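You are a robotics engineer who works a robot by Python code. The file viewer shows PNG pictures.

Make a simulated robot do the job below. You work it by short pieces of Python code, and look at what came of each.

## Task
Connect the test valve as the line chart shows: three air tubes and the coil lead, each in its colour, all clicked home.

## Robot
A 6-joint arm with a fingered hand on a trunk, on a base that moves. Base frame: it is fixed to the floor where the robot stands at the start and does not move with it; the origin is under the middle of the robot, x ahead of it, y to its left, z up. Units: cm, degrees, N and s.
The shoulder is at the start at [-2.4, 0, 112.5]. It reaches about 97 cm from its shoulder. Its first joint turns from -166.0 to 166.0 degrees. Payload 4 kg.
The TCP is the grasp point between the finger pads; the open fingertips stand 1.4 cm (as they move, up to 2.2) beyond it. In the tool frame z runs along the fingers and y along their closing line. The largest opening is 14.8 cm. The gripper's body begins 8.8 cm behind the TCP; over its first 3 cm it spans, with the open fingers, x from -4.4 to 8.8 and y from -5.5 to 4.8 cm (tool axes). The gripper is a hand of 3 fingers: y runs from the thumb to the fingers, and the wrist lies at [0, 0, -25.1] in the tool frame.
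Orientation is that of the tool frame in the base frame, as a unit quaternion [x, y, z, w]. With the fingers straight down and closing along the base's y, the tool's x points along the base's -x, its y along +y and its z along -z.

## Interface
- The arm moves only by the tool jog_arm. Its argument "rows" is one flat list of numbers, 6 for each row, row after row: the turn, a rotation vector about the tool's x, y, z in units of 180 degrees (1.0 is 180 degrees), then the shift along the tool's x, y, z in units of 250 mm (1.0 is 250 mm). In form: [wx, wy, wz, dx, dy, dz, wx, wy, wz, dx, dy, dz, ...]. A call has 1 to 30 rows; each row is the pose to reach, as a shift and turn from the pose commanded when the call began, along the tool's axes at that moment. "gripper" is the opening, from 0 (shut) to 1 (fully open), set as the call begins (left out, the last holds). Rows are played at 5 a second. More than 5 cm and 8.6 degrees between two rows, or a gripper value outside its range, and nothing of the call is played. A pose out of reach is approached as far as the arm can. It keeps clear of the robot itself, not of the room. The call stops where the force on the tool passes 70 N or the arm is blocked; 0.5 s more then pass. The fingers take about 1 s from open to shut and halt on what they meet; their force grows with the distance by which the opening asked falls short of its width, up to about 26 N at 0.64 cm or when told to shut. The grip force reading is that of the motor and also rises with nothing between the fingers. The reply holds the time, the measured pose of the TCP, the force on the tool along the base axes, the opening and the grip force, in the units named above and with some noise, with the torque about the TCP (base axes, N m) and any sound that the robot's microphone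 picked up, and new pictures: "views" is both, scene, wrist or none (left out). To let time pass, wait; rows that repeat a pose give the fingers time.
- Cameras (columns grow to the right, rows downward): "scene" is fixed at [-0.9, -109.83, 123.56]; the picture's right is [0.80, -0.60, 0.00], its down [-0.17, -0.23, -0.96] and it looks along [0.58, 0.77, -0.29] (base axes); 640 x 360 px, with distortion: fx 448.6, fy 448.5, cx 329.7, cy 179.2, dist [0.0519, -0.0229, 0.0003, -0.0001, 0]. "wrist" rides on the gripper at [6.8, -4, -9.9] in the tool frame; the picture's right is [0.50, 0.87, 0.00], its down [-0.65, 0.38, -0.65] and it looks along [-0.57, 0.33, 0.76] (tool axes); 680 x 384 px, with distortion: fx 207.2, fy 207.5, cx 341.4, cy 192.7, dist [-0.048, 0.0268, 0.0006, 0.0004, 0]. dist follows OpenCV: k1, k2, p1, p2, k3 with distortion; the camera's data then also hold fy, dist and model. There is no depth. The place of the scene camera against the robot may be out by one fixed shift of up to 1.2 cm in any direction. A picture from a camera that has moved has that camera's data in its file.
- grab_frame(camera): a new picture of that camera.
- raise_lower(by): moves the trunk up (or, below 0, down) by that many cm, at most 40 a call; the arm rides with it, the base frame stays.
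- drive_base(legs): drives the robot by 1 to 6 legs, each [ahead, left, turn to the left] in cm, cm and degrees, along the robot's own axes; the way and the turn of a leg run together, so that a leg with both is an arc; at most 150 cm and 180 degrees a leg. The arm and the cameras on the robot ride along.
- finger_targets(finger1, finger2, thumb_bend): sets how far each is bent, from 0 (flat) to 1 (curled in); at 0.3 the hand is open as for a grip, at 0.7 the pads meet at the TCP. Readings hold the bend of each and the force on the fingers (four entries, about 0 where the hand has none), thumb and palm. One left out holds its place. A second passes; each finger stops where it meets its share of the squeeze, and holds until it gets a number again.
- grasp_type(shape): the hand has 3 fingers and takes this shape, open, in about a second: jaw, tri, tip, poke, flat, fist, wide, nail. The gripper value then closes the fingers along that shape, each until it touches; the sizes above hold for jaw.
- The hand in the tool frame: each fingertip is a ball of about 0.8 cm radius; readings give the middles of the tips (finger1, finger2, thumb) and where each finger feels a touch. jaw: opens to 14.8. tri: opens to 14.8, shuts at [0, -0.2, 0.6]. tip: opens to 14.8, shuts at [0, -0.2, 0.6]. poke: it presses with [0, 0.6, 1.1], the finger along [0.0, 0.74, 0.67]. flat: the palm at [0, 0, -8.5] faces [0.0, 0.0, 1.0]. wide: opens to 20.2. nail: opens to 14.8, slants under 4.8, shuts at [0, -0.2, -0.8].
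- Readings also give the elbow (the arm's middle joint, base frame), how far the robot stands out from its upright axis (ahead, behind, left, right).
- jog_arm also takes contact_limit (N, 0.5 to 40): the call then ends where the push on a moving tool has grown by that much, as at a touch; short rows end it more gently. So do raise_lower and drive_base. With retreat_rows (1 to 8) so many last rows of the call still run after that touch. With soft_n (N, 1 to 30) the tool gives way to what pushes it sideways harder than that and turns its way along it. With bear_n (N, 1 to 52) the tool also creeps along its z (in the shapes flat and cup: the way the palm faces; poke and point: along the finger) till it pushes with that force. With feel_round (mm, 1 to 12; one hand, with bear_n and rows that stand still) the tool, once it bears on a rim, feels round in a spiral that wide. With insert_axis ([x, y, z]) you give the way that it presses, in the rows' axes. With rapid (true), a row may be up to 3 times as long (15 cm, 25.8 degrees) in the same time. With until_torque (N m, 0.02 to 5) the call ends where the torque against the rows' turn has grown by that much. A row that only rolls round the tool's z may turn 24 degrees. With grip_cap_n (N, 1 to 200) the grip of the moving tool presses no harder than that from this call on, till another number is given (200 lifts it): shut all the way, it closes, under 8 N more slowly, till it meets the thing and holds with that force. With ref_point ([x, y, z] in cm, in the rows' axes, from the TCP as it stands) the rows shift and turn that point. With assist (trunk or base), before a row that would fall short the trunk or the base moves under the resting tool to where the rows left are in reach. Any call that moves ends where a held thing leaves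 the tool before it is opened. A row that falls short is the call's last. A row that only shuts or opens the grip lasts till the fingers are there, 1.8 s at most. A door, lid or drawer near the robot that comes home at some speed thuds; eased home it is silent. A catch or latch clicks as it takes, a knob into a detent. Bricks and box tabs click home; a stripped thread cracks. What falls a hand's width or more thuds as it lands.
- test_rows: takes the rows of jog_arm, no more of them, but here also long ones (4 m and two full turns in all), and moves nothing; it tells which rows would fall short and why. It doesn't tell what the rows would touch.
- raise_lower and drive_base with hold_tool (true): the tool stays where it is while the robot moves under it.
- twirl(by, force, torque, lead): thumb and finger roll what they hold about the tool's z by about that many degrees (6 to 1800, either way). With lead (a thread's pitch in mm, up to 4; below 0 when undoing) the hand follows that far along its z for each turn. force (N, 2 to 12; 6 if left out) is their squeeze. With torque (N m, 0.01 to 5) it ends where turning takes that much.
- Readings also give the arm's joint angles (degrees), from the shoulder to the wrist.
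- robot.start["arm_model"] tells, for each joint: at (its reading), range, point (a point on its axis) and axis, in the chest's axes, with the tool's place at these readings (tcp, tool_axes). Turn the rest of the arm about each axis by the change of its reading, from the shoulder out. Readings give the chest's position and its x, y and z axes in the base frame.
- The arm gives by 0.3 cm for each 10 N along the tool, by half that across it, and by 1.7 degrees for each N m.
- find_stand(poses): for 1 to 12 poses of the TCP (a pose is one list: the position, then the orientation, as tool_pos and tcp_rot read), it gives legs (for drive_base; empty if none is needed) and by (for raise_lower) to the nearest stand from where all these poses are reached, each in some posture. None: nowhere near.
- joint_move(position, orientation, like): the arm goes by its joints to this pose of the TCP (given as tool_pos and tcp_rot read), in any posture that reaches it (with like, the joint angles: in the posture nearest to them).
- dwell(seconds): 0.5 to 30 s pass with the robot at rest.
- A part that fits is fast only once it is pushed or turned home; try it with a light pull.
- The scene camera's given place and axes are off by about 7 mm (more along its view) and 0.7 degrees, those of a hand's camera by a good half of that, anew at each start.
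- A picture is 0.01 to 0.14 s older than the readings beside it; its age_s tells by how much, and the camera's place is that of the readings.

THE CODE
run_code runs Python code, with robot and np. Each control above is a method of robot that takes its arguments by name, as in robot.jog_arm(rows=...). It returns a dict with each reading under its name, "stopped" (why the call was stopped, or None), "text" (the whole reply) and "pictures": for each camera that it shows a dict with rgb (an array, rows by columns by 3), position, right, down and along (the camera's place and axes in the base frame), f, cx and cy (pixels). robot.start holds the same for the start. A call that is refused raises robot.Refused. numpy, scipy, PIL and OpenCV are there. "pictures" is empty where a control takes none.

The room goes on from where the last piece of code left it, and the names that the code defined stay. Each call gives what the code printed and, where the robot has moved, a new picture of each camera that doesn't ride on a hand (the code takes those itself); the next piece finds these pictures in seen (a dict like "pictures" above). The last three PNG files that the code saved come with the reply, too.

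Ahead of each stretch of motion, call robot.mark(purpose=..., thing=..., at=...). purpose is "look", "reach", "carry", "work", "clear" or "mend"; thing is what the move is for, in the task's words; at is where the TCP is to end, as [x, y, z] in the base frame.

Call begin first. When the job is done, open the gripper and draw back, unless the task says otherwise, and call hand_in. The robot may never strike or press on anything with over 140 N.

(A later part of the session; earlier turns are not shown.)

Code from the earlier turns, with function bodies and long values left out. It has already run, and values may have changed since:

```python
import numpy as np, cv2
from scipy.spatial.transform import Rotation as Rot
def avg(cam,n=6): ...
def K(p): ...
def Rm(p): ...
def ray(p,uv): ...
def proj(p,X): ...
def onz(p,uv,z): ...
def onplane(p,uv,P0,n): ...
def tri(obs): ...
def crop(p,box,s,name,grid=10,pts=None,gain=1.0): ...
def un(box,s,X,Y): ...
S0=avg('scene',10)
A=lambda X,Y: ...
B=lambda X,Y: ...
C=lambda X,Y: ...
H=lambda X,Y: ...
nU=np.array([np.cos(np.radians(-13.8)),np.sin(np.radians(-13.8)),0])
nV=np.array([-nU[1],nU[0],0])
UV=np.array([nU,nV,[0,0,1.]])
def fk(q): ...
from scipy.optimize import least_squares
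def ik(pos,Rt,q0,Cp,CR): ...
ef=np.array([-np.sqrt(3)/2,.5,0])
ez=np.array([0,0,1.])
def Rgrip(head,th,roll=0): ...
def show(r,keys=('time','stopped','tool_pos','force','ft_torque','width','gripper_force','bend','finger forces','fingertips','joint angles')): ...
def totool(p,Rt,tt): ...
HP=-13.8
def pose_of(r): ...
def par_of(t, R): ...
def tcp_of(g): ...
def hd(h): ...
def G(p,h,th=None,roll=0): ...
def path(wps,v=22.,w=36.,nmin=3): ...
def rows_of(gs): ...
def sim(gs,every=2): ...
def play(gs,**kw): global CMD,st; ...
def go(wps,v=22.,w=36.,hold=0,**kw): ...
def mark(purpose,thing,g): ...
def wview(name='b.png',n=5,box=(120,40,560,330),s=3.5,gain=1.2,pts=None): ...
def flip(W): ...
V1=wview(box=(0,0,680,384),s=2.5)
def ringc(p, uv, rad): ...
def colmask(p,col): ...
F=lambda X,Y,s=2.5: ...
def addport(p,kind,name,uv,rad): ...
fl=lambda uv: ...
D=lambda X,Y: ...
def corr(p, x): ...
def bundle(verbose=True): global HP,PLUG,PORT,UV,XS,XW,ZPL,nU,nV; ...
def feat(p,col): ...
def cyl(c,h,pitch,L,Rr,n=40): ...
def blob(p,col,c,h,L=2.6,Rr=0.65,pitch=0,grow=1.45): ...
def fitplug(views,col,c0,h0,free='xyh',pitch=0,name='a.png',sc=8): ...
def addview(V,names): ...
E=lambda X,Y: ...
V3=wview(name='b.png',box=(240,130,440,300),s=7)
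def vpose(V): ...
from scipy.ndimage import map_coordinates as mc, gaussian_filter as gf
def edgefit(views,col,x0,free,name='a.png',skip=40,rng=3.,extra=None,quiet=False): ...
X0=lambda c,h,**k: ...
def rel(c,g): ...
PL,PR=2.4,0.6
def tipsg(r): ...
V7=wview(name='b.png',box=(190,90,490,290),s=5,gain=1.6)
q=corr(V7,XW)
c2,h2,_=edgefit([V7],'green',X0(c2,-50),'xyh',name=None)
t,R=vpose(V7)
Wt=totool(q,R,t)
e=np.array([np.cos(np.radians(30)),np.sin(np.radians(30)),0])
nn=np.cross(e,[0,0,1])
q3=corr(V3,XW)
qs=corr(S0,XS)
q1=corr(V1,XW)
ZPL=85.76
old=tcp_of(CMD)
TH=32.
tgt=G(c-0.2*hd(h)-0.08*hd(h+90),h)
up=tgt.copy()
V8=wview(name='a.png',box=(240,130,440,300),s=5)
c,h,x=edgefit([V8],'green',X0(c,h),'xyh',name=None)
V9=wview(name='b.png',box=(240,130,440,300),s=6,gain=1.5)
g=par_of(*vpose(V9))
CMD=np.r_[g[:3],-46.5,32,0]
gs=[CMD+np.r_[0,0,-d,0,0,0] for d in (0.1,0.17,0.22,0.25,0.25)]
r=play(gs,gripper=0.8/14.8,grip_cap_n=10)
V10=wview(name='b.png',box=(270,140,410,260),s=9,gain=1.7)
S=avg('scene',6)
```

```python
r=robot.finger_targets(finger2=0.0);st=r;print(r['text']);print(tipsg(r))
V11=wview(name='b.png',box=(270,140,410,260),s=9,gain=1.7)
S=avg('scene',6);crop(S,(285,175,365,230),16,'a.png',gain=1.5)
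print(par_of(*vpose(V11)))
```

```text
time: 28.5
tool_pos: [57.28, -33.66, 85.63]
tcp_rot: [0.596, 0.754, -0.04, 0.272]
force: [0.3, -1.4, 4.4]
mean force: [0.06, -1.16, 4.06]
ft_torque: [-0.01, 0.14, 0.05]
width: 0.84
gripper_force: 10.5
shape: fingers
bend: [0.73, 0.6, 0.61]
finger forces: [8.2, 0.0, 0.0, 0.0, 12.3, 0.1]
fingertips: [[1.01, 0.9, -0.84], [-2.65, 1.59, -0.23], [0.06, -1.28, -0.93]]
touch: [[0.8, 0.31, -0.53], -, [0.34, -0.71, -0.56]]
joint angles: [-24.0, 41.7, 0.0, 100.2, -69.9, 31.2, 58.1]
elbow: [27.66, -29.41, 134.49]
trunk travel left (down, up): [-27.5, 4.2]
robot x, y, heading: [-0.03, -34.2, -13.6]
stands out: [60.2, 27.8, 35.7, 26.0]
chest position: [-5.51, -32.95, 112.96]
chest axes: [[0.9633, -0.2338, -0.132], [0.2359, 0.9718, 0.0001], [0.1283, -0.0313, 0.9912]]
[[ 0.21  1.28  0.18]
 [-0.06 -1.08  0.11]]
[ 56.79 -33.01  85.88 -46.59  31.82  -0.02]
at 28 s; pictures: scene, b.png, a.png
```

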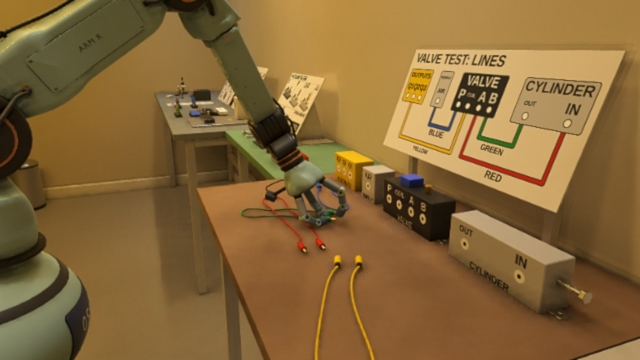

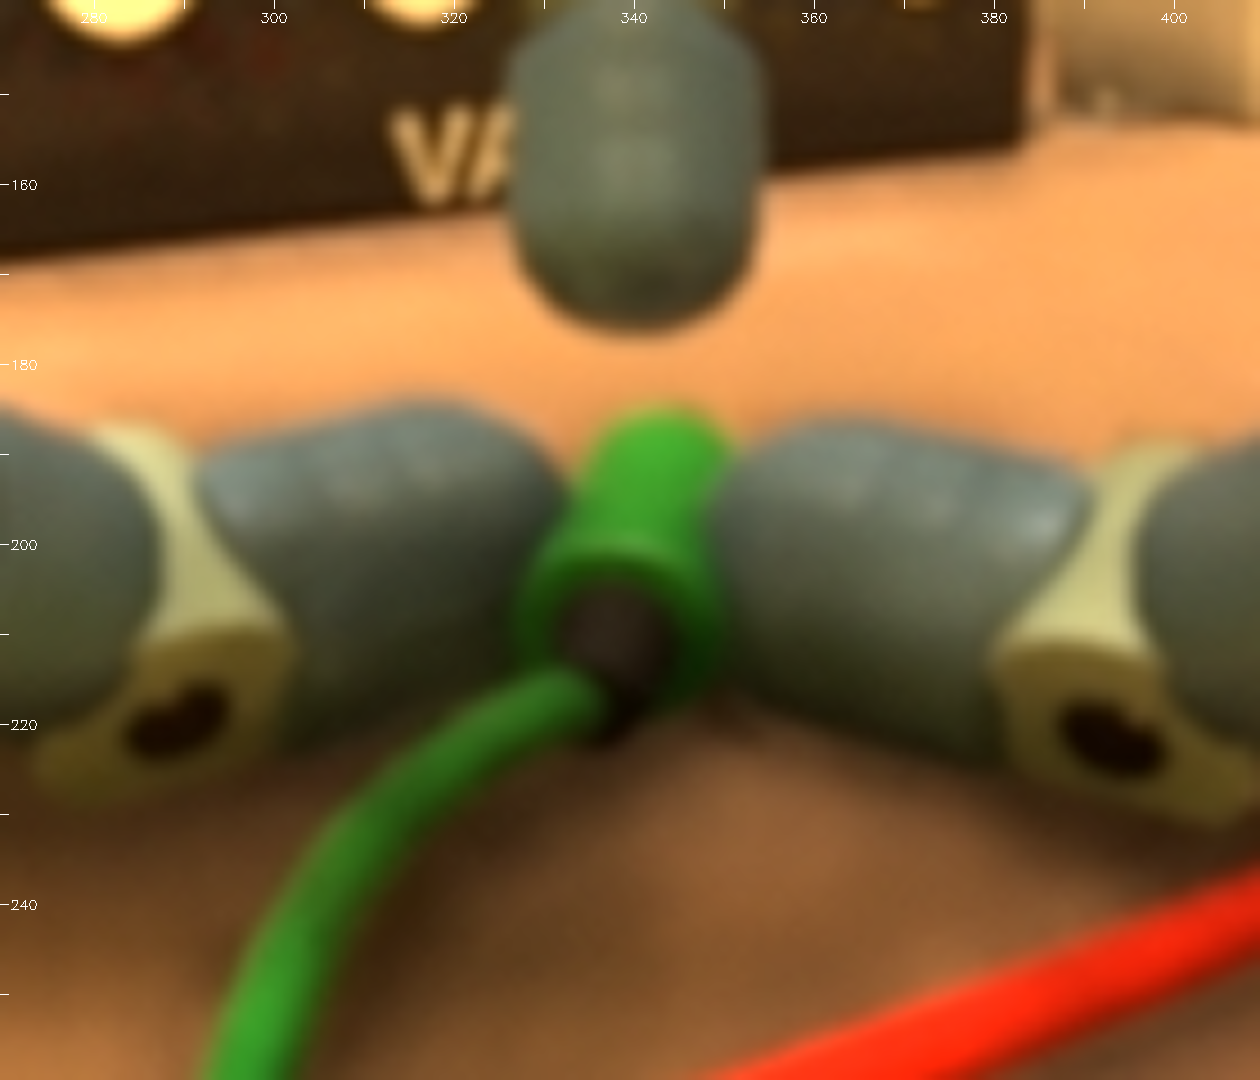

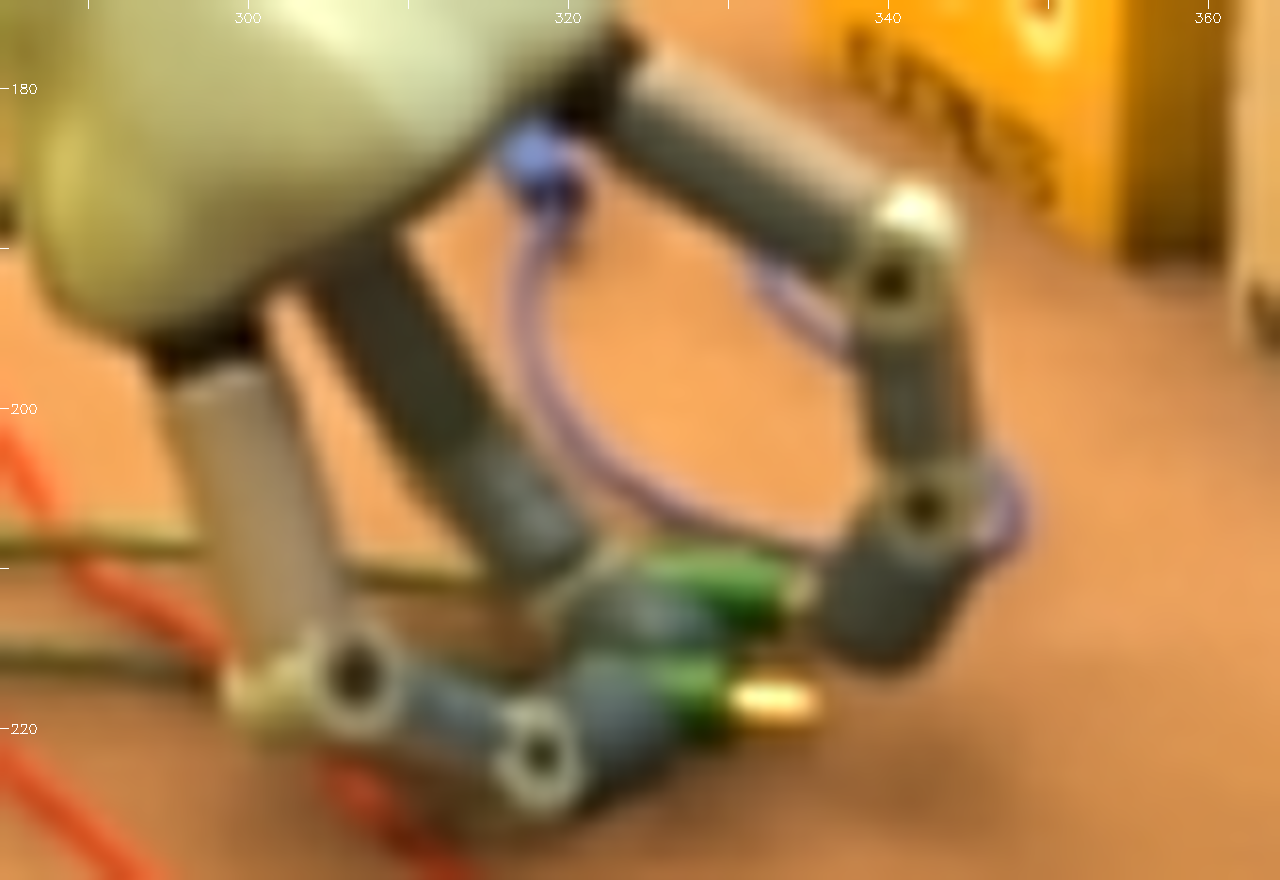

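```python
t_=CMD.copy();t_[2]=87.6
mark('carry','green air tube',t_)
r=go([t_],v=2.5);print(tipsg(r),r.get('touch'),r['bend'],r['gripper_force'])
V12=wview(name='b.png',box=(270,140,410,260),s=9,gain=1.7)
S=avg('scene',6);crop(S,(285,165,385,230),14,'a.png',gain=1.5)
print(par_of(*vpose(V12)))
```

```text
cmd [ 56.71 -33.1   87.6  -46.5   32.     0.  ] meas [ 56.93 -33.01  87.54 -46.55  32.1    0.34]
time: 30.2 | stopped: None | force: [0.1, 0.4, -0.5] | ft_torque: [-0.01, -0.01, -0.01] | finger forces: [7.2, 0.0, 0.0, 0.0, 7.0, 0.0] | fingertips: [[0.93, 0.81, -0.88], [-4.69, 2.79, 0.06], [-0.05, -1.43, -0.94]] | joint angles: [-24.1, 39.7, 0.0, 100.6, -67.7, 31.7, 55.6]
{'touch': [[0.71, 0.24, -0.4], None, [0.31, -0.95, -0.59]], "joints allow a turn about the tool's z of": [110.0, -220.0]}
[[ 0.21  1.17  0.23]
 [-0.05 -1.26  0.13]] [[0.71, 0.24, -0.4], None, [0.31, -0.95, -0.59]] [0.73, 0.45, 0.61] 7.5
[ 56.78 -33.08  87.51 -46.67  31.85   0.26]
at 30 s; pictures: scene, b.png, a.png
```

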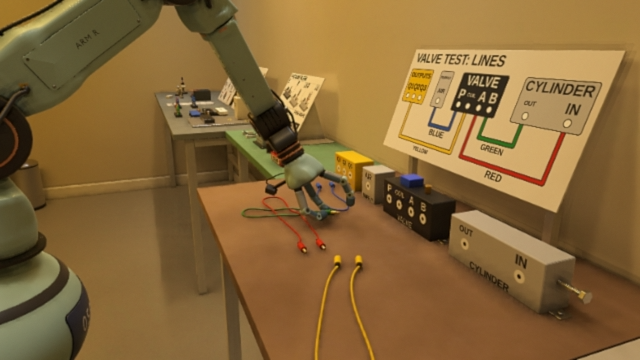

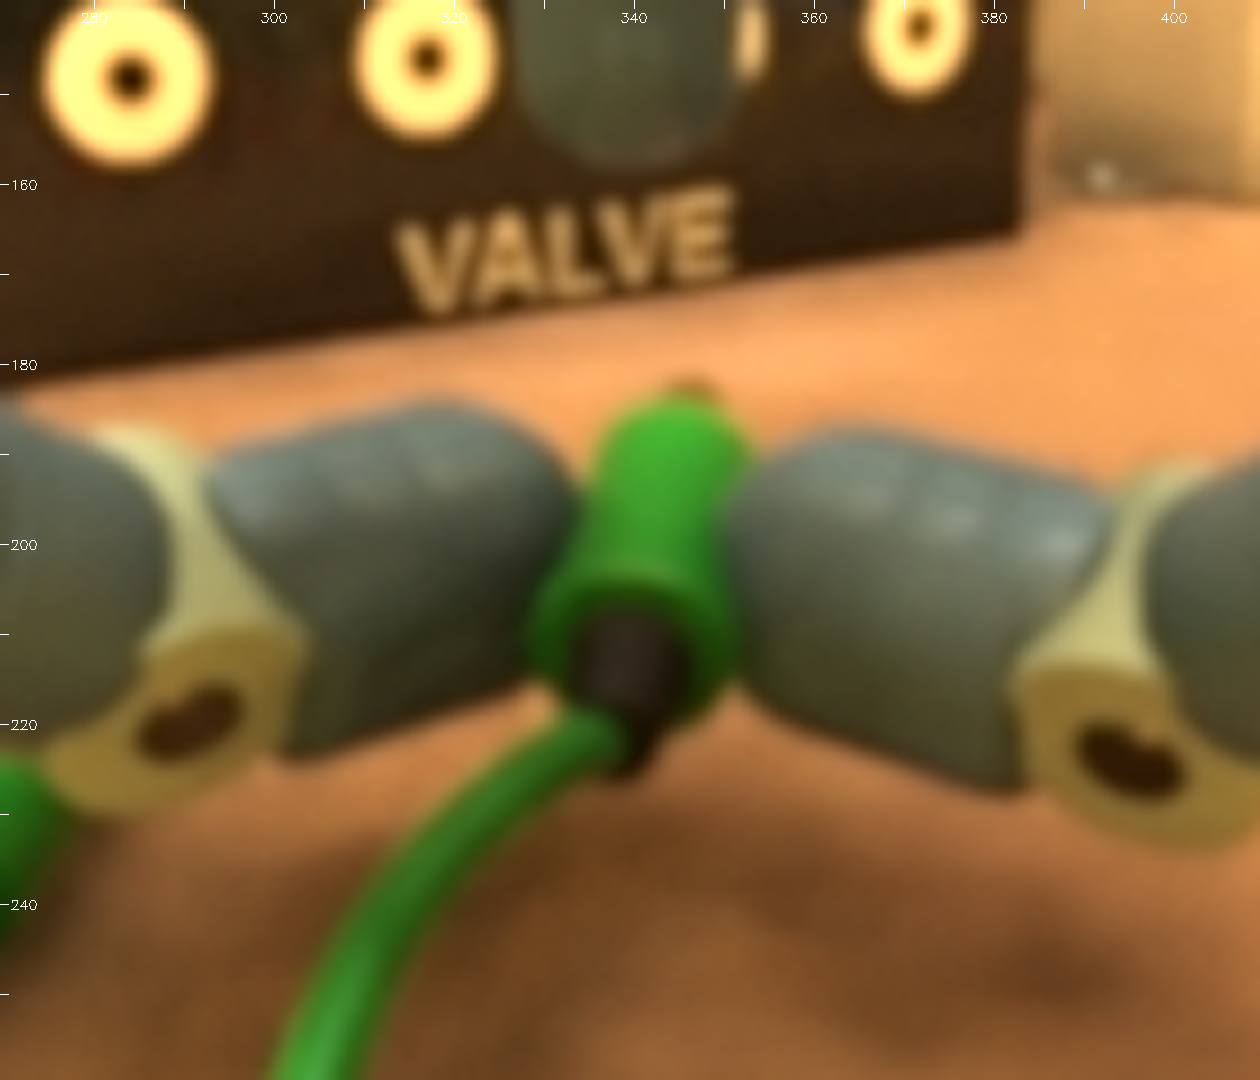

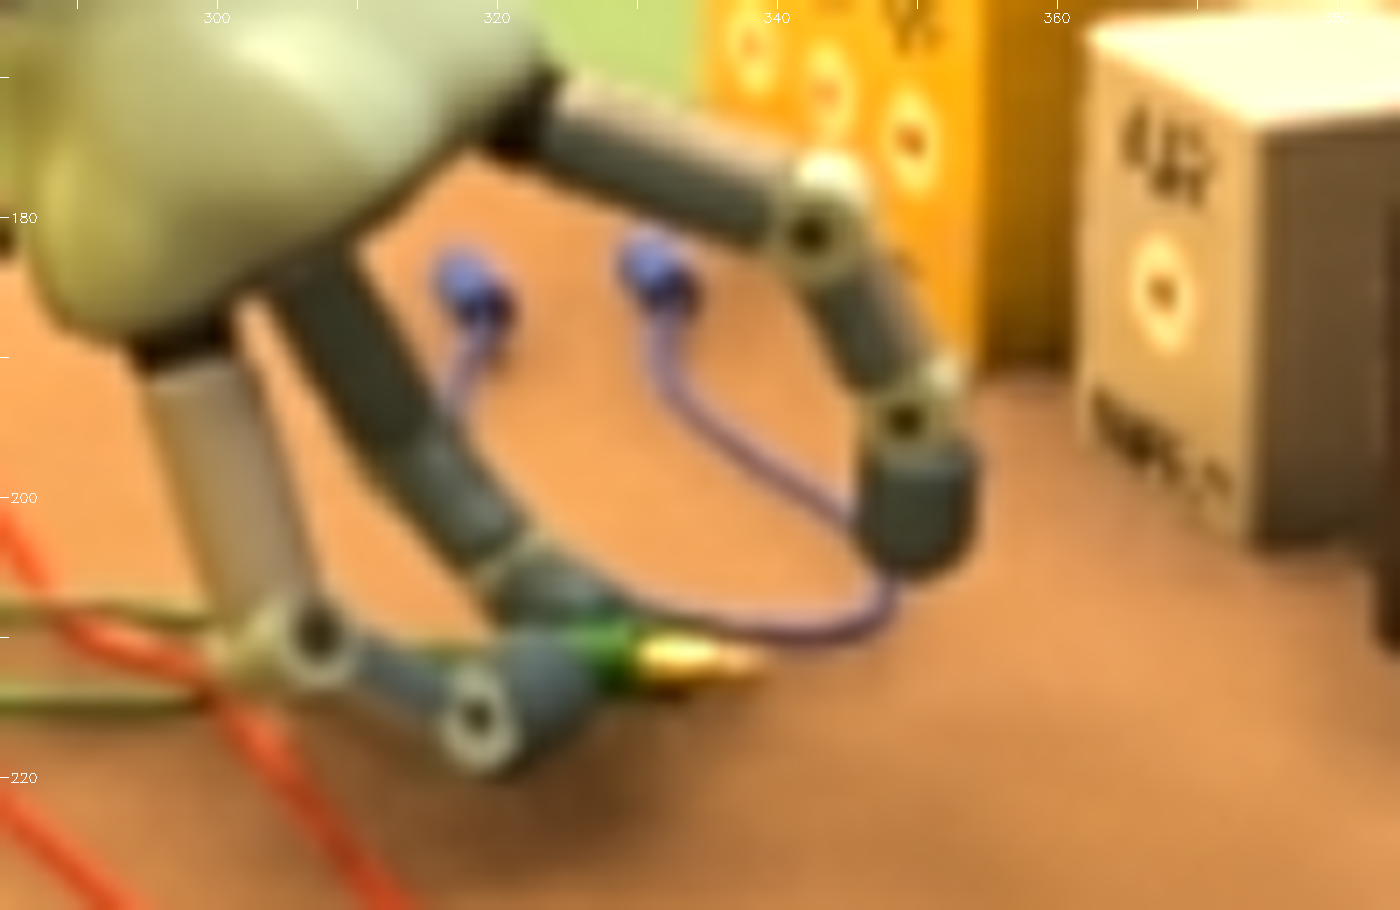

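```python
def T_(u,v,z): return UV.T@np.array([u,v,z])
pre=G(PORT['OUT']-7*nU+[0,0,2.0],HP+6.5)
mark('carry','green air tube',pre)
gs=path([G(T_(65,-24,90.5),-37),G(T_(67.5,-39,91.8),-16),pre],v=11,w=16);sim(gs,4)
r=play(gs);print(tipsg(r),r.get('touch'),r['bend'],r['gripper_force'])
V13=wview(name='b.png',box=(240,110,440,260),s=7,gain=1.5)
S=avg('scene',6);crop(S,(230,160,500,290),6,'a.png',gain=1.3)
print(par_of(*vpose(V13)))
```

```text
0 [ 56.7 -33.2  87.7 -46.3  32.    0. ] [-24.  40.   0. 101. -68.  32.  55.] 0.0
4 [ 56.9 -39.1  90.4 -37.6  32.    0. ] [-16.  34.   0. 105. -72.  23.  45.] 0.0
8 [ 56.2 -47.2  91.5 -25.6  32.    0. ] [ -4.  31.   0. 108. -78.   9.  31.] 0.0
12 [ 55.6 -55.4  91.8 -15.3  32.    0. ] [   8.   32.    0.  105.   54.    5. -118.] 0.0
16 [ 57.6 -62.9  91.3  -8.6  32.    0. ] [  16.   39.    0.   92.   50.   17. -126.] 0.0
18 [ 58.  -63.7  91.2  -8.   32.    0. ] [  17.   40.    0.   91.   49.   18. -126.] 0.0
cmd [ 57.95 -63.74  91.2   -8.01  32.     0.  ] meas [ 55.88 -51.48  91.63 -19.8   32.52  -0.11]
time: 33.0 | stopped: None | force: [0.2, -0.5, 1.1] | ft_torque: [-0.01, 0.02, -0.03] | finger forces: [7.5, 0.1, 0.0, 0.1, 7.1, 0.0] | fingertips: [[0.93, 0.81, -0.88], [-4.69, 2.79, 0.06], [-0.05, -1.43, -0.94]] | joint angles: [2.8, 31.4, 0.0, 107.8, -66.3, 1.6, 9.2]
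{'touch': [[0.76, 0.22, -0.42], None, [0.26, -0.91, -0.6]], 'out of reach, approached as far as the arm can': "row 12 (row 12: the arm can't take that pose from this posture; short by 1.4 cm and 2.0 degrees)", "joints allow a turn about the tool's z of": [210.0, -200.0]}
[[ 0.21  1.17  0.23]
 [-0.05 -1.26  0.13]] [[0.76, 0.22, -0.42], None, [0.26, -0.91, -0.6]] [0.73, 0.45, 0.61] 6.7
[ 55.7  -51.63  91.62 -19.77  32.42   0.04]
at 33 s; pictures: scene, b.png, a.png
```

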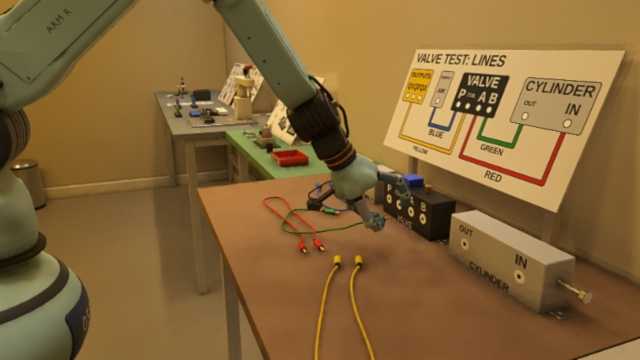

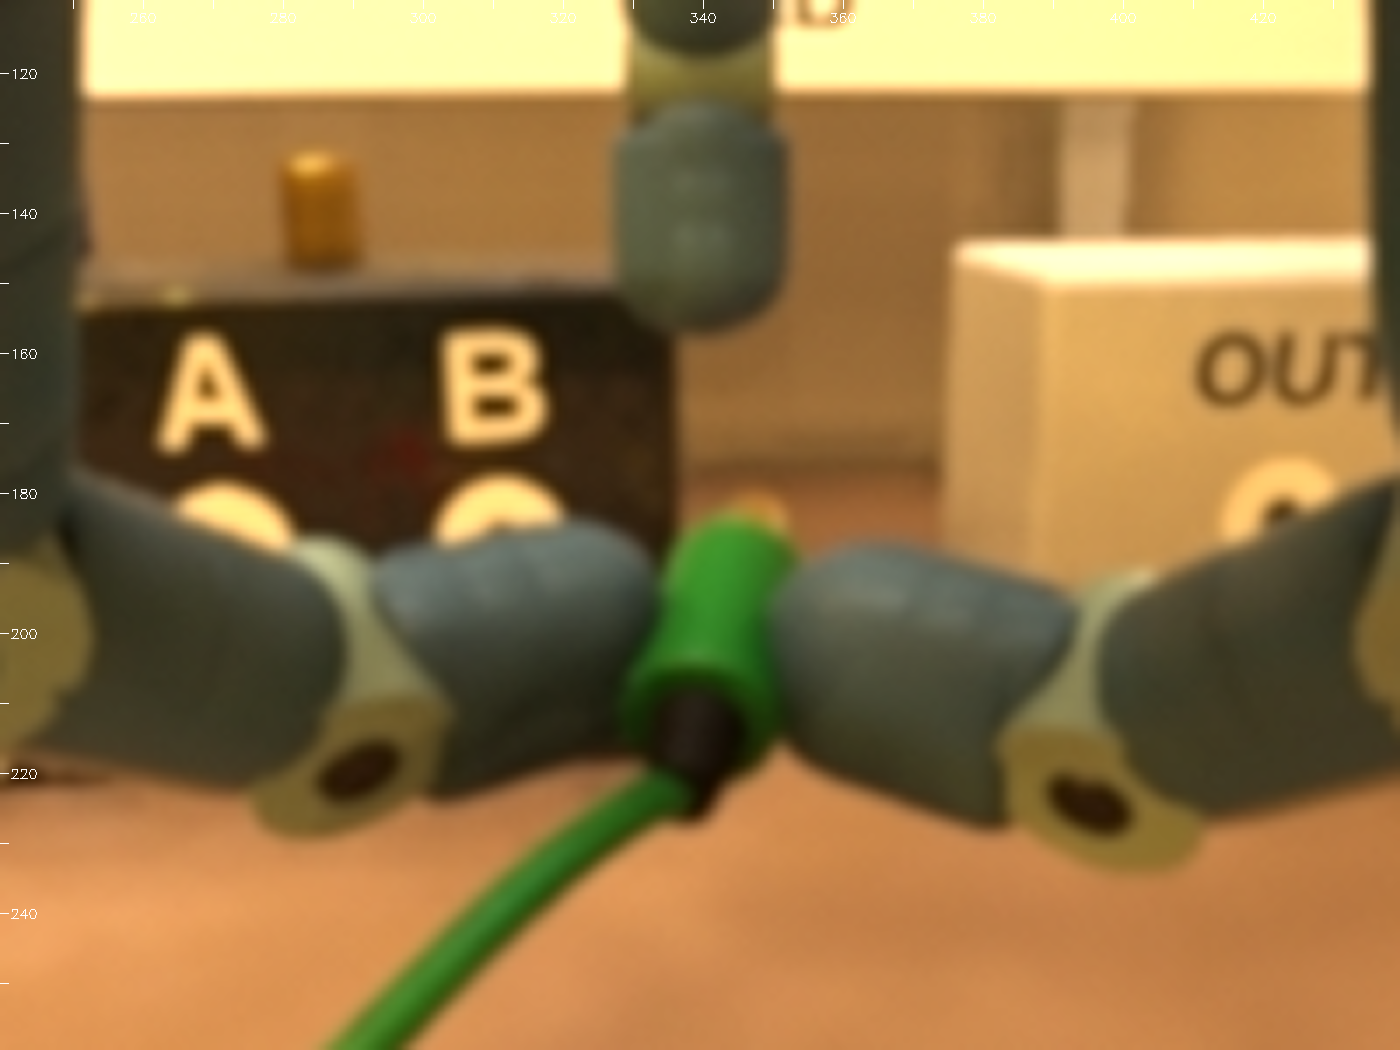

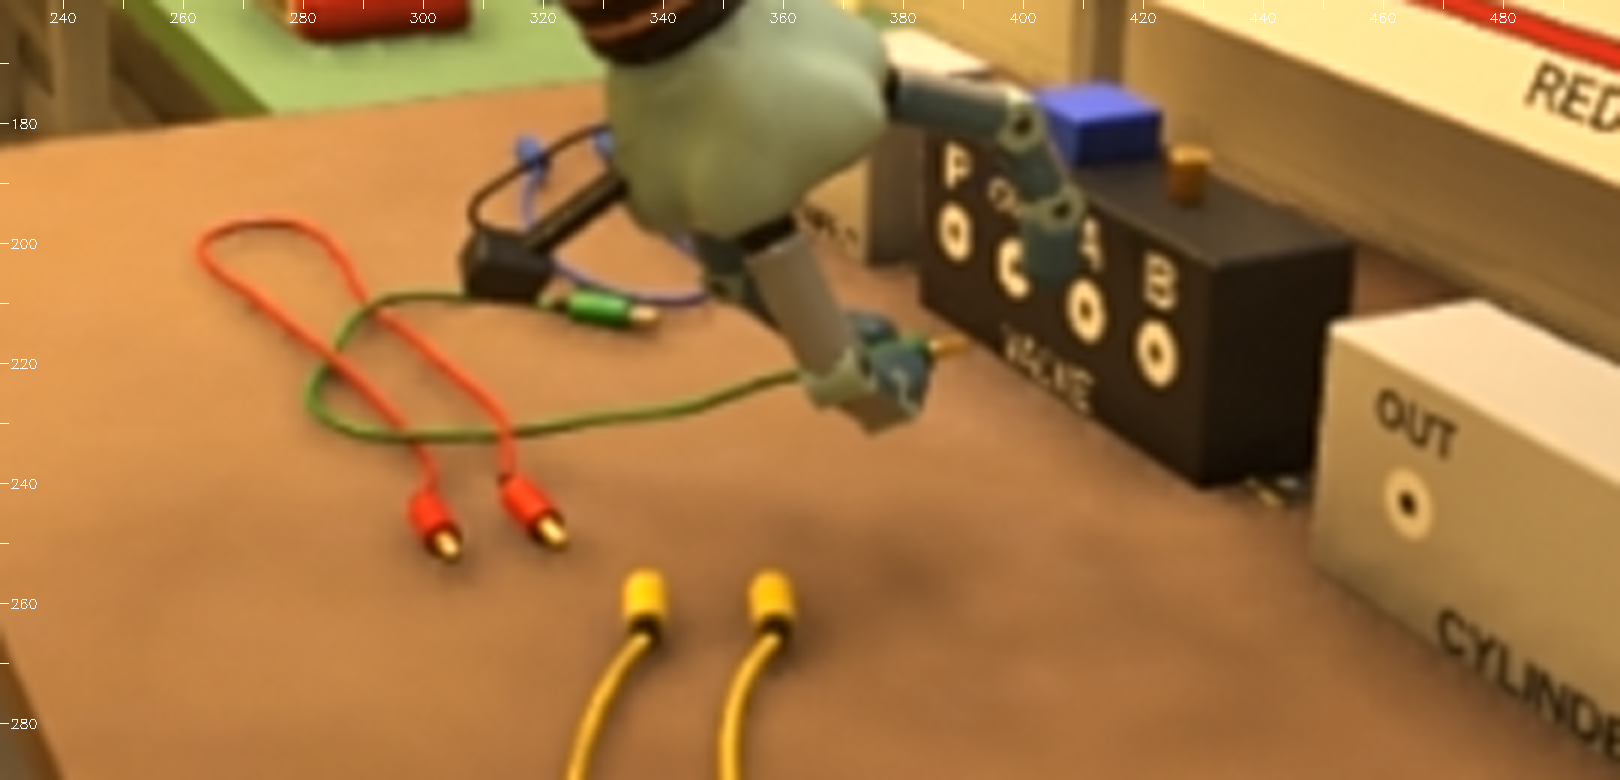

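```python
CMD=par_of(*vpose(V13));CMD[5]=0
cp=np.array(st['chest position']);cr=np.array(st['chest axes']).T
for dz in (0,-8,-14):
    print('dz',dz)
    for k,(X,h) in {'now':(CMD[:3],-20),'r1':((44.3,-42.5,86),-106),'g2':((59.9,-30.3,86),-50),'y1':((46,-51.5,86),53),'y2':((49,-54,86),53),'b1':((70,-12,86),75),
        'Q2':(PORT['Q2']-1.5*nU,-10),'A':(PORT['A']-1.5*nU,-10),'B':(PORT['B']-1.5*nU,-10),'OUT':(PORT['OUT']-1.5*nU,-8),'IN':(PORT['IN']-1.5*nU,-10)}.items():
        t,R=tcp_of(G(np.array(X),h));q,e=ik(t,R,[10,40,0,80,0,40,-60-(h+14)],cp+[0,0,dz],cr);print('  ',k,q.round(0),round(e,2))
```

```text
dz 0
   now [   3.   31.    0.  107.  136.   -2. -193.] 0.0
   r1 [-17.  40.   0. 103. -44.  50.  84.] 0.0
   g2 [-27.  46.   0.  90. -60.  37.  52.] 0.0
   y1 [  20.   39.    0.  105.   57.   42. -195.] 0.0
   y2 [  21.   43.    0.   96.   53.   46. -189.] 0.0
   b1 [ -22.   69.    0.   40.   33.   56. -144.] 0.0
   Q2 [-32.  68.   0.  36. -27.  43. -17.] 0.0
   A [ -2.  46.   0.  81.   3.  13. -64.] 0.0
   B [  2.  46.   0.  82.  15.  14. -79.] 0.0
   OUT [  15.   49.    0.   76.   36.   22. -111.] 0.0
   IN [  26.   56.    0.   62.   36.   32. -116.] 0.0
dz -8
   now [  3.  23.   0. 106.  -7.  12. -50.] 0.0
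   r1 [-17.  31.   0. 104. -39.  57.  77.] 0.0
   g2 [-27.  38.   0.  91. -52.  42.  42.] 0.0
   y1 [  21.   30.    0.  105.   50.   48. -185.] 0.0
   y2 [  21.   34.    0.   97.   47.   51. -181.] 0.0
   b1 [ -22.   61.    0.   41.   31.   61. -140.] 0.0
   Q2 [-33.  62.   0.  35. -24.  50. -21.] 0.0
   A [ -2.  38.   0.  81.   2.  21. -63.] 0.0
   B [  2.  38.   0.  81.   9.  21. -74.] 0.0
   OUT [  16.   41.    0.   75.   28.   28. -102.] 0.0
   IN [  27.   49.    0.   61.   31.   38. -109.] 0.0
dz -14
   now [  3.  17.   0. 103.  -4.  20. -53.] 0.0
   r1 [-17.  25.   0. 103. -37.  63.  72.] 0.0
   g2 [-27.  32.   0.  89. -47.  46.  35.] 0.0
   y1 [  21.   24.    0.  104.   45.   53. -178.] 0.0
   y2 [  21.   29.    0.   95.   43.   56. -175.] 0.0
   b1 [ -22.   58.    0.   38.   29.   67. -136.] 0.0
   Q2 [-33.  61.   0.  28. -22.  58. -25.] 0.0
   A [ -2.  34.   0.  78.   1.  28. -63.] 0.0
   B [  2.  34.   0.  79.   7.  28. -71.] 0.0
   OUT [ 16.  37.   0.  73.  23.  35. -97.] 0.0
   IN [  27.   45.    0.   58.   27.   44. -105.] 0.0
at 33 s; pictures: none, as the robot has not moved
```

```python
mark('mend','green air tube',CMD)
r=robot.finger_targets(finger2=0.0);show(r)
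r=robot.raise_lower(by=-12,hold_tool=True);st=r;print(r['text'])
V14=wview(name='b.png',box=(240,110,440,260),s=7,gain=1.5)
print(par_of(*vpose(V14)))
```

```text
time: 34.3 | stopped: None | tool_pos: [56.86, -51.84, 91.33] | force: [-0.2, 0.3, -0.6] | ft_torque: [0.03, -0.05, 0.0] | width: 0.87 | gripper_force: 7.5 | bend: [0.73, 0.36, 0.61] | finger forces: [7.8, 0.1, 0.1, 0.0, 7.3, 0.0] | fingertips: [[0.93, 0.81, -0.88], [-6.37, 3.61, 0.0], [-0.05, -1.43, -0.94]] | joint angles: [2.8, 31.4, 0.0, 107.8, -66.4, 1.7, 9.4]
{'mean force': [0.15, -0.11, -0.09], 'touch': [[0.8, 0.2, -0.43], None, [0.3, -0.93, -0.6]]}
time: 36.5
tool_pos: [56.64, -52.03, 91.42]
tcp_rot: [0.404, 0.872, 0.025, 0.276]
force: [0.0, 0.6, -0.1]
ft_torque: [0.04, 0.0, 0.0]
width: 0.86
gripper_force: 7.3
shape: fingers
bend: [0.73, 0.34, 0.6]
finger forces: [7.9, 0.0, 0.0, 0.0, 7.3, 0.1]
fingertips: [[0.93, 0.81, -0.88], [-6.48, 3.78, -0.09], [-0.04, -1.26, -0.87]]
touch: [[0.78, 0.21, -0.43], -, [0.3, -0.94, -0.73]]
joint angles: [3.0, 17.2, 0.0, 101.4, -3.5, 18.2, -53.7]
elbow: [16.39, -39.08, 131.89]
trunk travel left (down, up): [-15.5, 16.2]
robot x, y, heading: [-0.03, -34.2, -13.6]
stands out: [66.9, 31.5, 35.8, 26.0]
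chest position: [-6.71, -32.57, 101.39]
chest axes: [[0.9534, -0.2314, -0.1937], [0.2359, 0.9718, 0.0], [0.1882, -0.0457, 0.9811]]
[ 55.84 -51.66  91.75 -19.72  32.12   0.06]
at 37 s; pictures: scene, b.png
```

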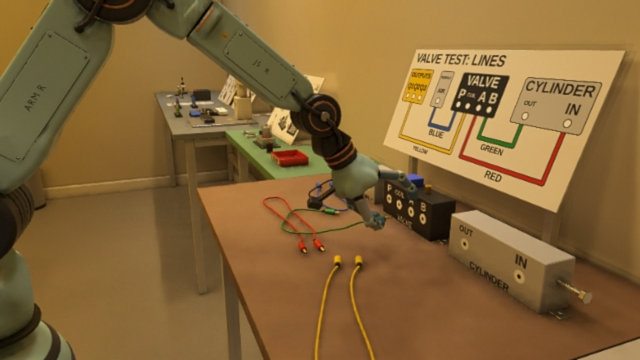

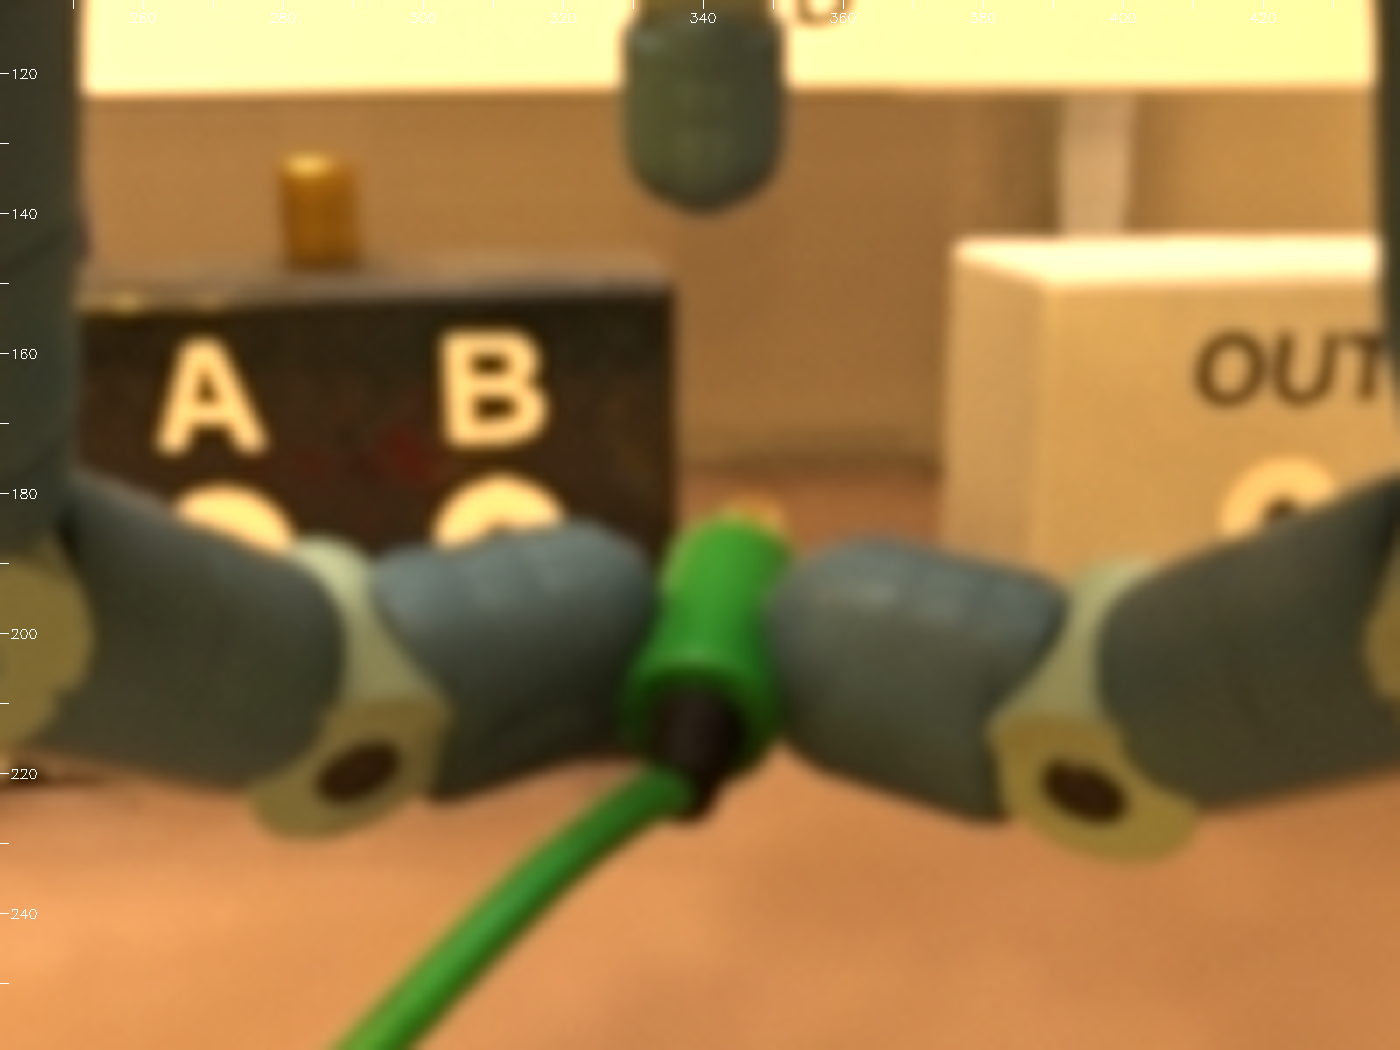

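```python
mark('carry','green air tube',pre)
for i in range(4):
    r=robot.finger_targets(finger2=0.0);st=r;print(r['time'],r['bend'],r['fingertips'],r['finger forces'])
    if r['bend'][1]<0.04: break
```

```text
37.7 [0.73, 0.28, 0.6] [[0.93, 0.81, -0.88], [-7.38, 4.24, -0.23], [-0.04, -1.26, -0.87]] [8.0, 0.1, 0.1, 0.0, 7.2, 0.0]
38.6 [0.73, 0.22, 0.94] [[0.93, 0.81, -0.88], [-8.0, 4.58, -0.33], [0.02, -1.29, -1.01]] [8.1, 0.0, 0.0, 0.0, 7.0, 0.0]
39.5 [0.73, 0.16, 0.98] [[0.93, 0.81, -0.88], [-8.5, 4.92, -0.62], [0.02, -1.29, -1.01]] [8.1, 0.0, 0.0, 0.1, 7.0, 0.0]
40.4 [0.73, 0.11, 1.0] [[0.93, 0.81, -0.88], [-8.97, 5.17, -0.78], [0.02, -1.29, -1.01]] [8.1, 0.0, 0.0, 0.0, 7.0, 0.1]
at 40 s; pictures: scene
```

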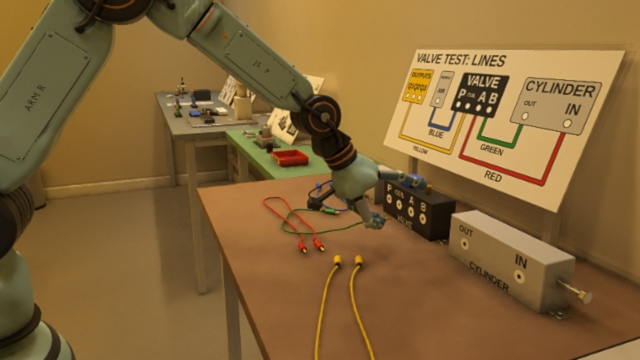

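```python
def axis(h,p): return np.cos(np.radians(p))*hd(h)+np.array([0,0,np.sin(np.radians(p))])
def cfeat(pr,col): return {'green':pr[:,1]-pr[:,0]*.85,'red':pr[:,0]*.7-pr[:,1],'blue':pr[:,2]-pr[:,0]*.7,'yellow':pr[:,1]-pr[:,2]*1.3}[col]
NOSE=1.35
def heldfit(V,col,x0=None,Sv=None,name='a.png',nose_uv=None):
    q=corr(V,XW);im=gf(np.array(V['rgb'],float),(0.4,0.4,0));g=par_of(*vpose(V));ch={'green':1,'red':0,'blue':2,'yellow':0}[col]
    x=np.array([0.4,0,-0.05,-4,2.] if x0 is None else x0,float)
    Gw=Rot.from_euler('ZYX',[g[3],-(g[4]-TH),g[5]],degrees=True).as_matrix()
    def geo(x):
        c=g[:3]+Gw@x[:3];a=Gw@axis(x[3],x[4]);l=np.cross([0,0,1.],a);l/=np.linalg.norm(l);return c,a,l,np.cross(a,l)
    def circ(x,s,ph):
        c,a,l,w=geo(x);return proj(q,c+s*a*PL/2+PR*(np.outer(np.sin(ph),l)+np.outer(np.cos(ph),w)))
    arcs=[(1,np.radians(np.linspace(-80,80,21)),'f'),(-1,np.radians(np.linspace(-60,60,15)),'t'),(-1,np.radians(np.r_[np.linspace(-125,-70,7),np.linspace(70,125,7)]),'s')]
    for it in range(6):
        data=[]
        for s,ph,kind in arcs:
            P=circ(x,s,ph);d=circ(x,s,ph+.01)-P;N=np.c_[d[:,1],-d[:,0]];N/=np.linalg.norm(N,axis=1)[:,None]
            c,a,l,w=geo(x);N*=np.sign(((P-proj(q,c+s*a*PL/2))*N).sum(1))[:,None]
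            rr=5 if it<2 else 2.5;ts=np.arange(-rr-1,rr+1.01,.25)
            for p0,n,f_ in zip(P,N,ph):
                pr=np.stack([mc(im[...,k],[p0[1]+ts*n[1],p0[0]+ts*n[0]],order=1) for k in range(3)],1)
                f=-pr[:,ch] if kind=='t' else cfeat(pr,col)
                gr=-gf(np.gradient(f),2.);j=4+np.argmax(gr[4:-4])
                if gr[j]<0.4 or j in(4,len(ts)-5):continue
                o=pr[min(j+10,len(ts)-1)]
                if kind=='f' and abs(f_)>np.radians(35) and o[0]<o[1]*1.12 and o[2]>0.6*o[1]:continue
                w_=np.maximum(gr-gr[j]*.6,0)*(np.abs(ts-ts[j])<1.6);data.append((s,f_,p0+n*(w_@ts/w_.sum()),n,1. if kind!='s' else .6))
        def res(x):
            out=[wt*(circ(x,s,np.array([f_]))-p)@n for s,f_,p,n,wt in data]+[(x[0]-0.4)/0.4,(x[2]+0.05)/0.15]
            if nose_uv is not None:
                c,a,l,w=geo(x);out+=list((proj(corr(Sv,XS),c+a*(PL/2+NOSE))-nose_uv)*3)
            return np.array(out)
        s_=least_squares(res,x,loss='soft_l1',f_scale=.4,x_scale=[.05,.05,.05,1,1]);x=s_.x
    c,a,l,w=geo(x)
    if name: crop(V,(290,150,390,250),8,name,gain=1.5,pts=np.vstack([circ(x,1,np.linspace(0,6.28,17)),circ(x,-1,np.linspace(0,6.28,17)),proj(q,c+a*(PL/2+NOSE))]))
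    print('in hand (fwd,left,up,yaw,pitch)',x,'rms',round(float(np.sqrt(np.mean(s_.fun**2))),2),len(data))
    return x,c,a
V15=wview(name='b.png',box=(240,110,440,260),s=5,gain=1.5)
xh,c,a=heldfit(V15,'green')
S=avg('scene',6);qs=corr(S,XS);crop(S,(355,195,405,235),20,'c.png',gain=1.3,pts=proj(qs,[c+a*1.2,c+a*2.55]))
```

```text
in hand (fwd,left,up,yaw,pitch) [ 0.43  0.01 -0.09 -8.15 10.78] rms 0.3 41
at 40 s; pictures: b.png, a.png, c.png
```

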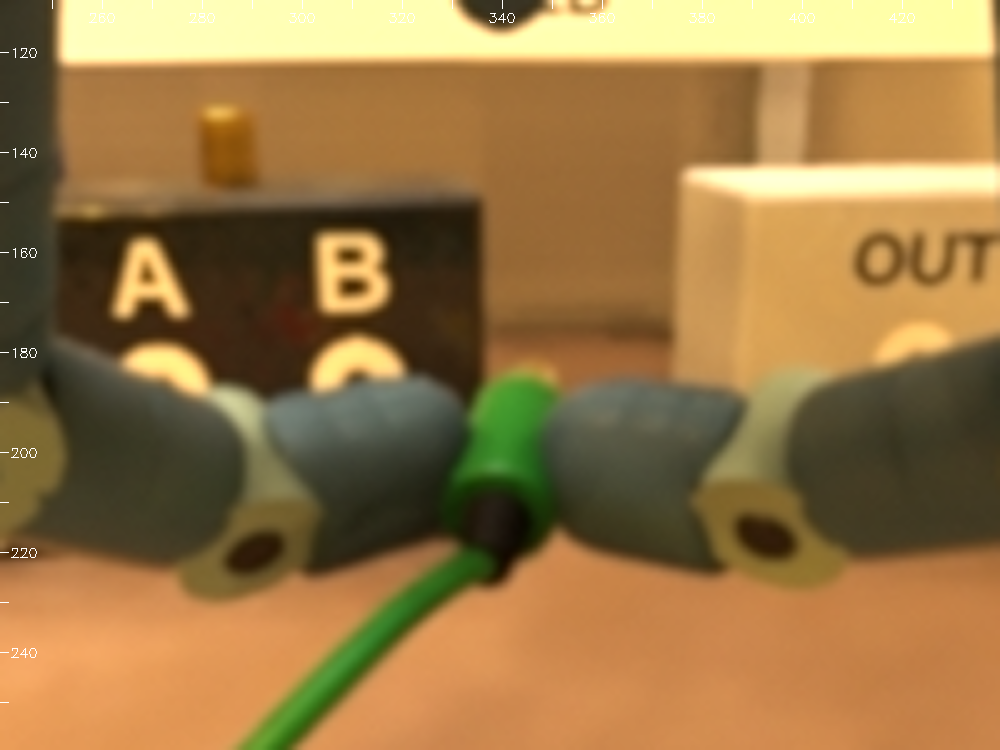

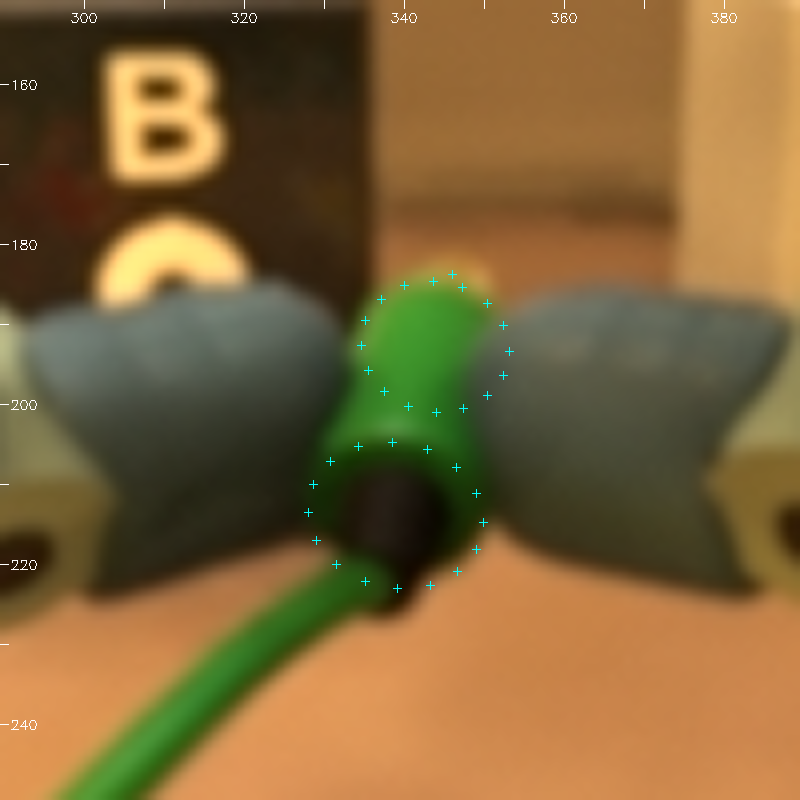

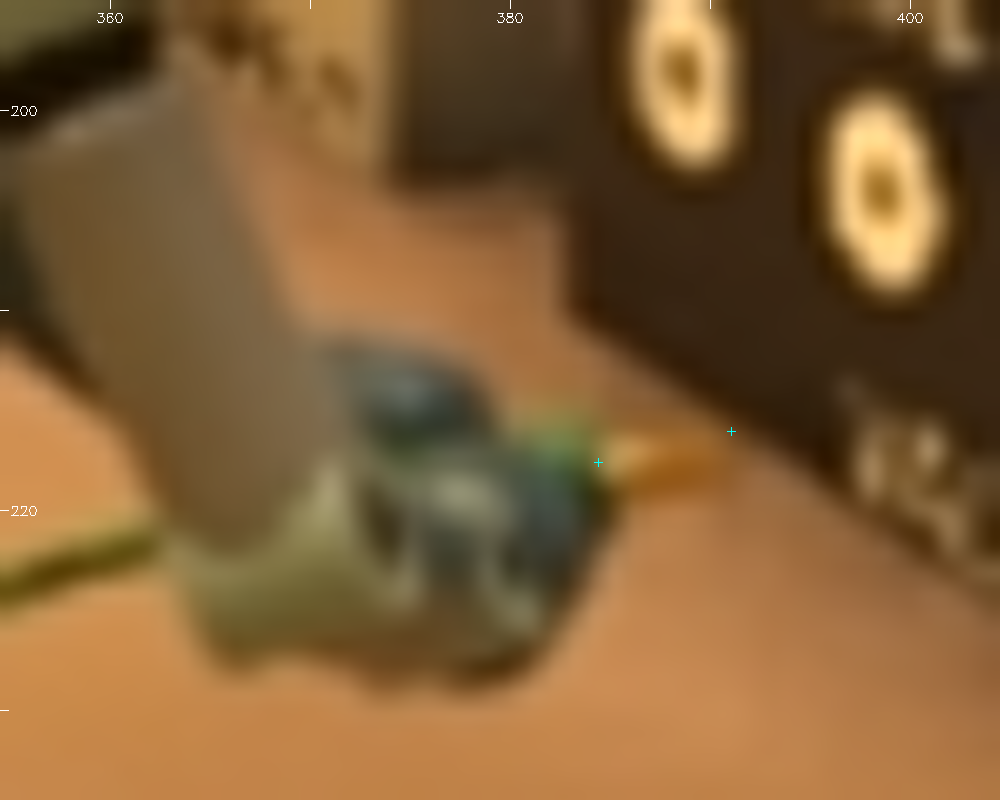

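```python
x9,_,_=heldfit(V9,'green',[0.15,0.15,-0.3,0,0],name=None)
for i in range(2):
    r=robot.finger_targets(finger2=0.0);st=r;print(r['time'],r['bend'],r['fingertips'],r['finger forces'])
    if r['bend'][1]<0.03: break
V16=wview(name='b.png',box=(240,110,440,260),s=5,gain=1.5)
xh,c,a=heldfit(V16,'green',xh,name=None)
def Gw_(g): return Rot.from_euler('ZYX',[g[3],-(g[4]-TH),g[5]],degrees=True).as_matrix()
def nose_of(g,xh):
    a=Gw_(g)@axis(xh[3],xh[4]);return g[:3]+Gw_(g)@xh[:3]+a*(PL/2+NOSE),a
def aim(port,xh,gap,resid=0.,dz=0,dv=0):
    g=np.r_[0,0,0,HP-xh[3],TH-xh[4]+resid,0];n,a=nose_of(g,xh)
    g[:3]=PORT[port]-gap*nU+dv*nV+[0,0,dz]-n;return g
CMD=par_of(*vpose(V16));CMD[5]=0
pre=aim('OUT',xh,1.5,resid=2);print(pre)
mid=(CMD+pre)/2;mid[:3]+=-1.5*nU+[0,0,1.0]
gs=path([mid,pre],v=8,w=14);sim(gs,3)
```

```text
in hand (fwd,left,up,yaw,pitch) [ 0.19  0.07 -0.34  0.29  1.29] rms 0.37 48
41.3 [0.73, 0.1, 1.0] [[0.93, 0.81, -0.88], [-9.13, 5.15, -0.95], [0.02, -1.29, -1.01]] [8.3, 0.1, 0.1, 0.1, 7.0, 0.0]
42.2 [0.73, 0.1, 1.0] [[0.93, 0.81, -0.88], [-9.13, 5.15, -0.95], [0.02, -1.29, -1.01]] [8.2, 0.0, 0.1, 0.0, 7.1, 0.0]
in hand (fwd,left,up,yaw,pitch) [ 0.42  0.01 -0.09 -8.33 10.87] rms 0.44 42
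[ 60.41 -64.45  89.26  -6.18  23.13   0.  ]
0 [ 55.8 -51.6  91.6 -19.5  31.8   0. ] [  3.  18.   0. 101.  -3.  18. -54.] 0.0
3 [ 56.1 -54.9  91.6 -15.8  29.4   0. ] [  8.  20.   0.  96.   9.  24. -73.] 0.0
6 [ 57.2 -59.3  91.2 -11.2  26.4   0. ] [ 12.  26.   0.  86.  16.  33. -86.] 0.0
9 [ 59.3 -63.1  89.9  -7.5  24.    0. ] [ 15.  33.   0.  74.  17.  41. -91.] 0.0
12 [ 60.4 -64.5  89.3  -6.2  23.1   0. ] [ 16.  37.   0.  68.  17.  44. -92.] 0.0
at 42 s; pictures: scene, b.png
```

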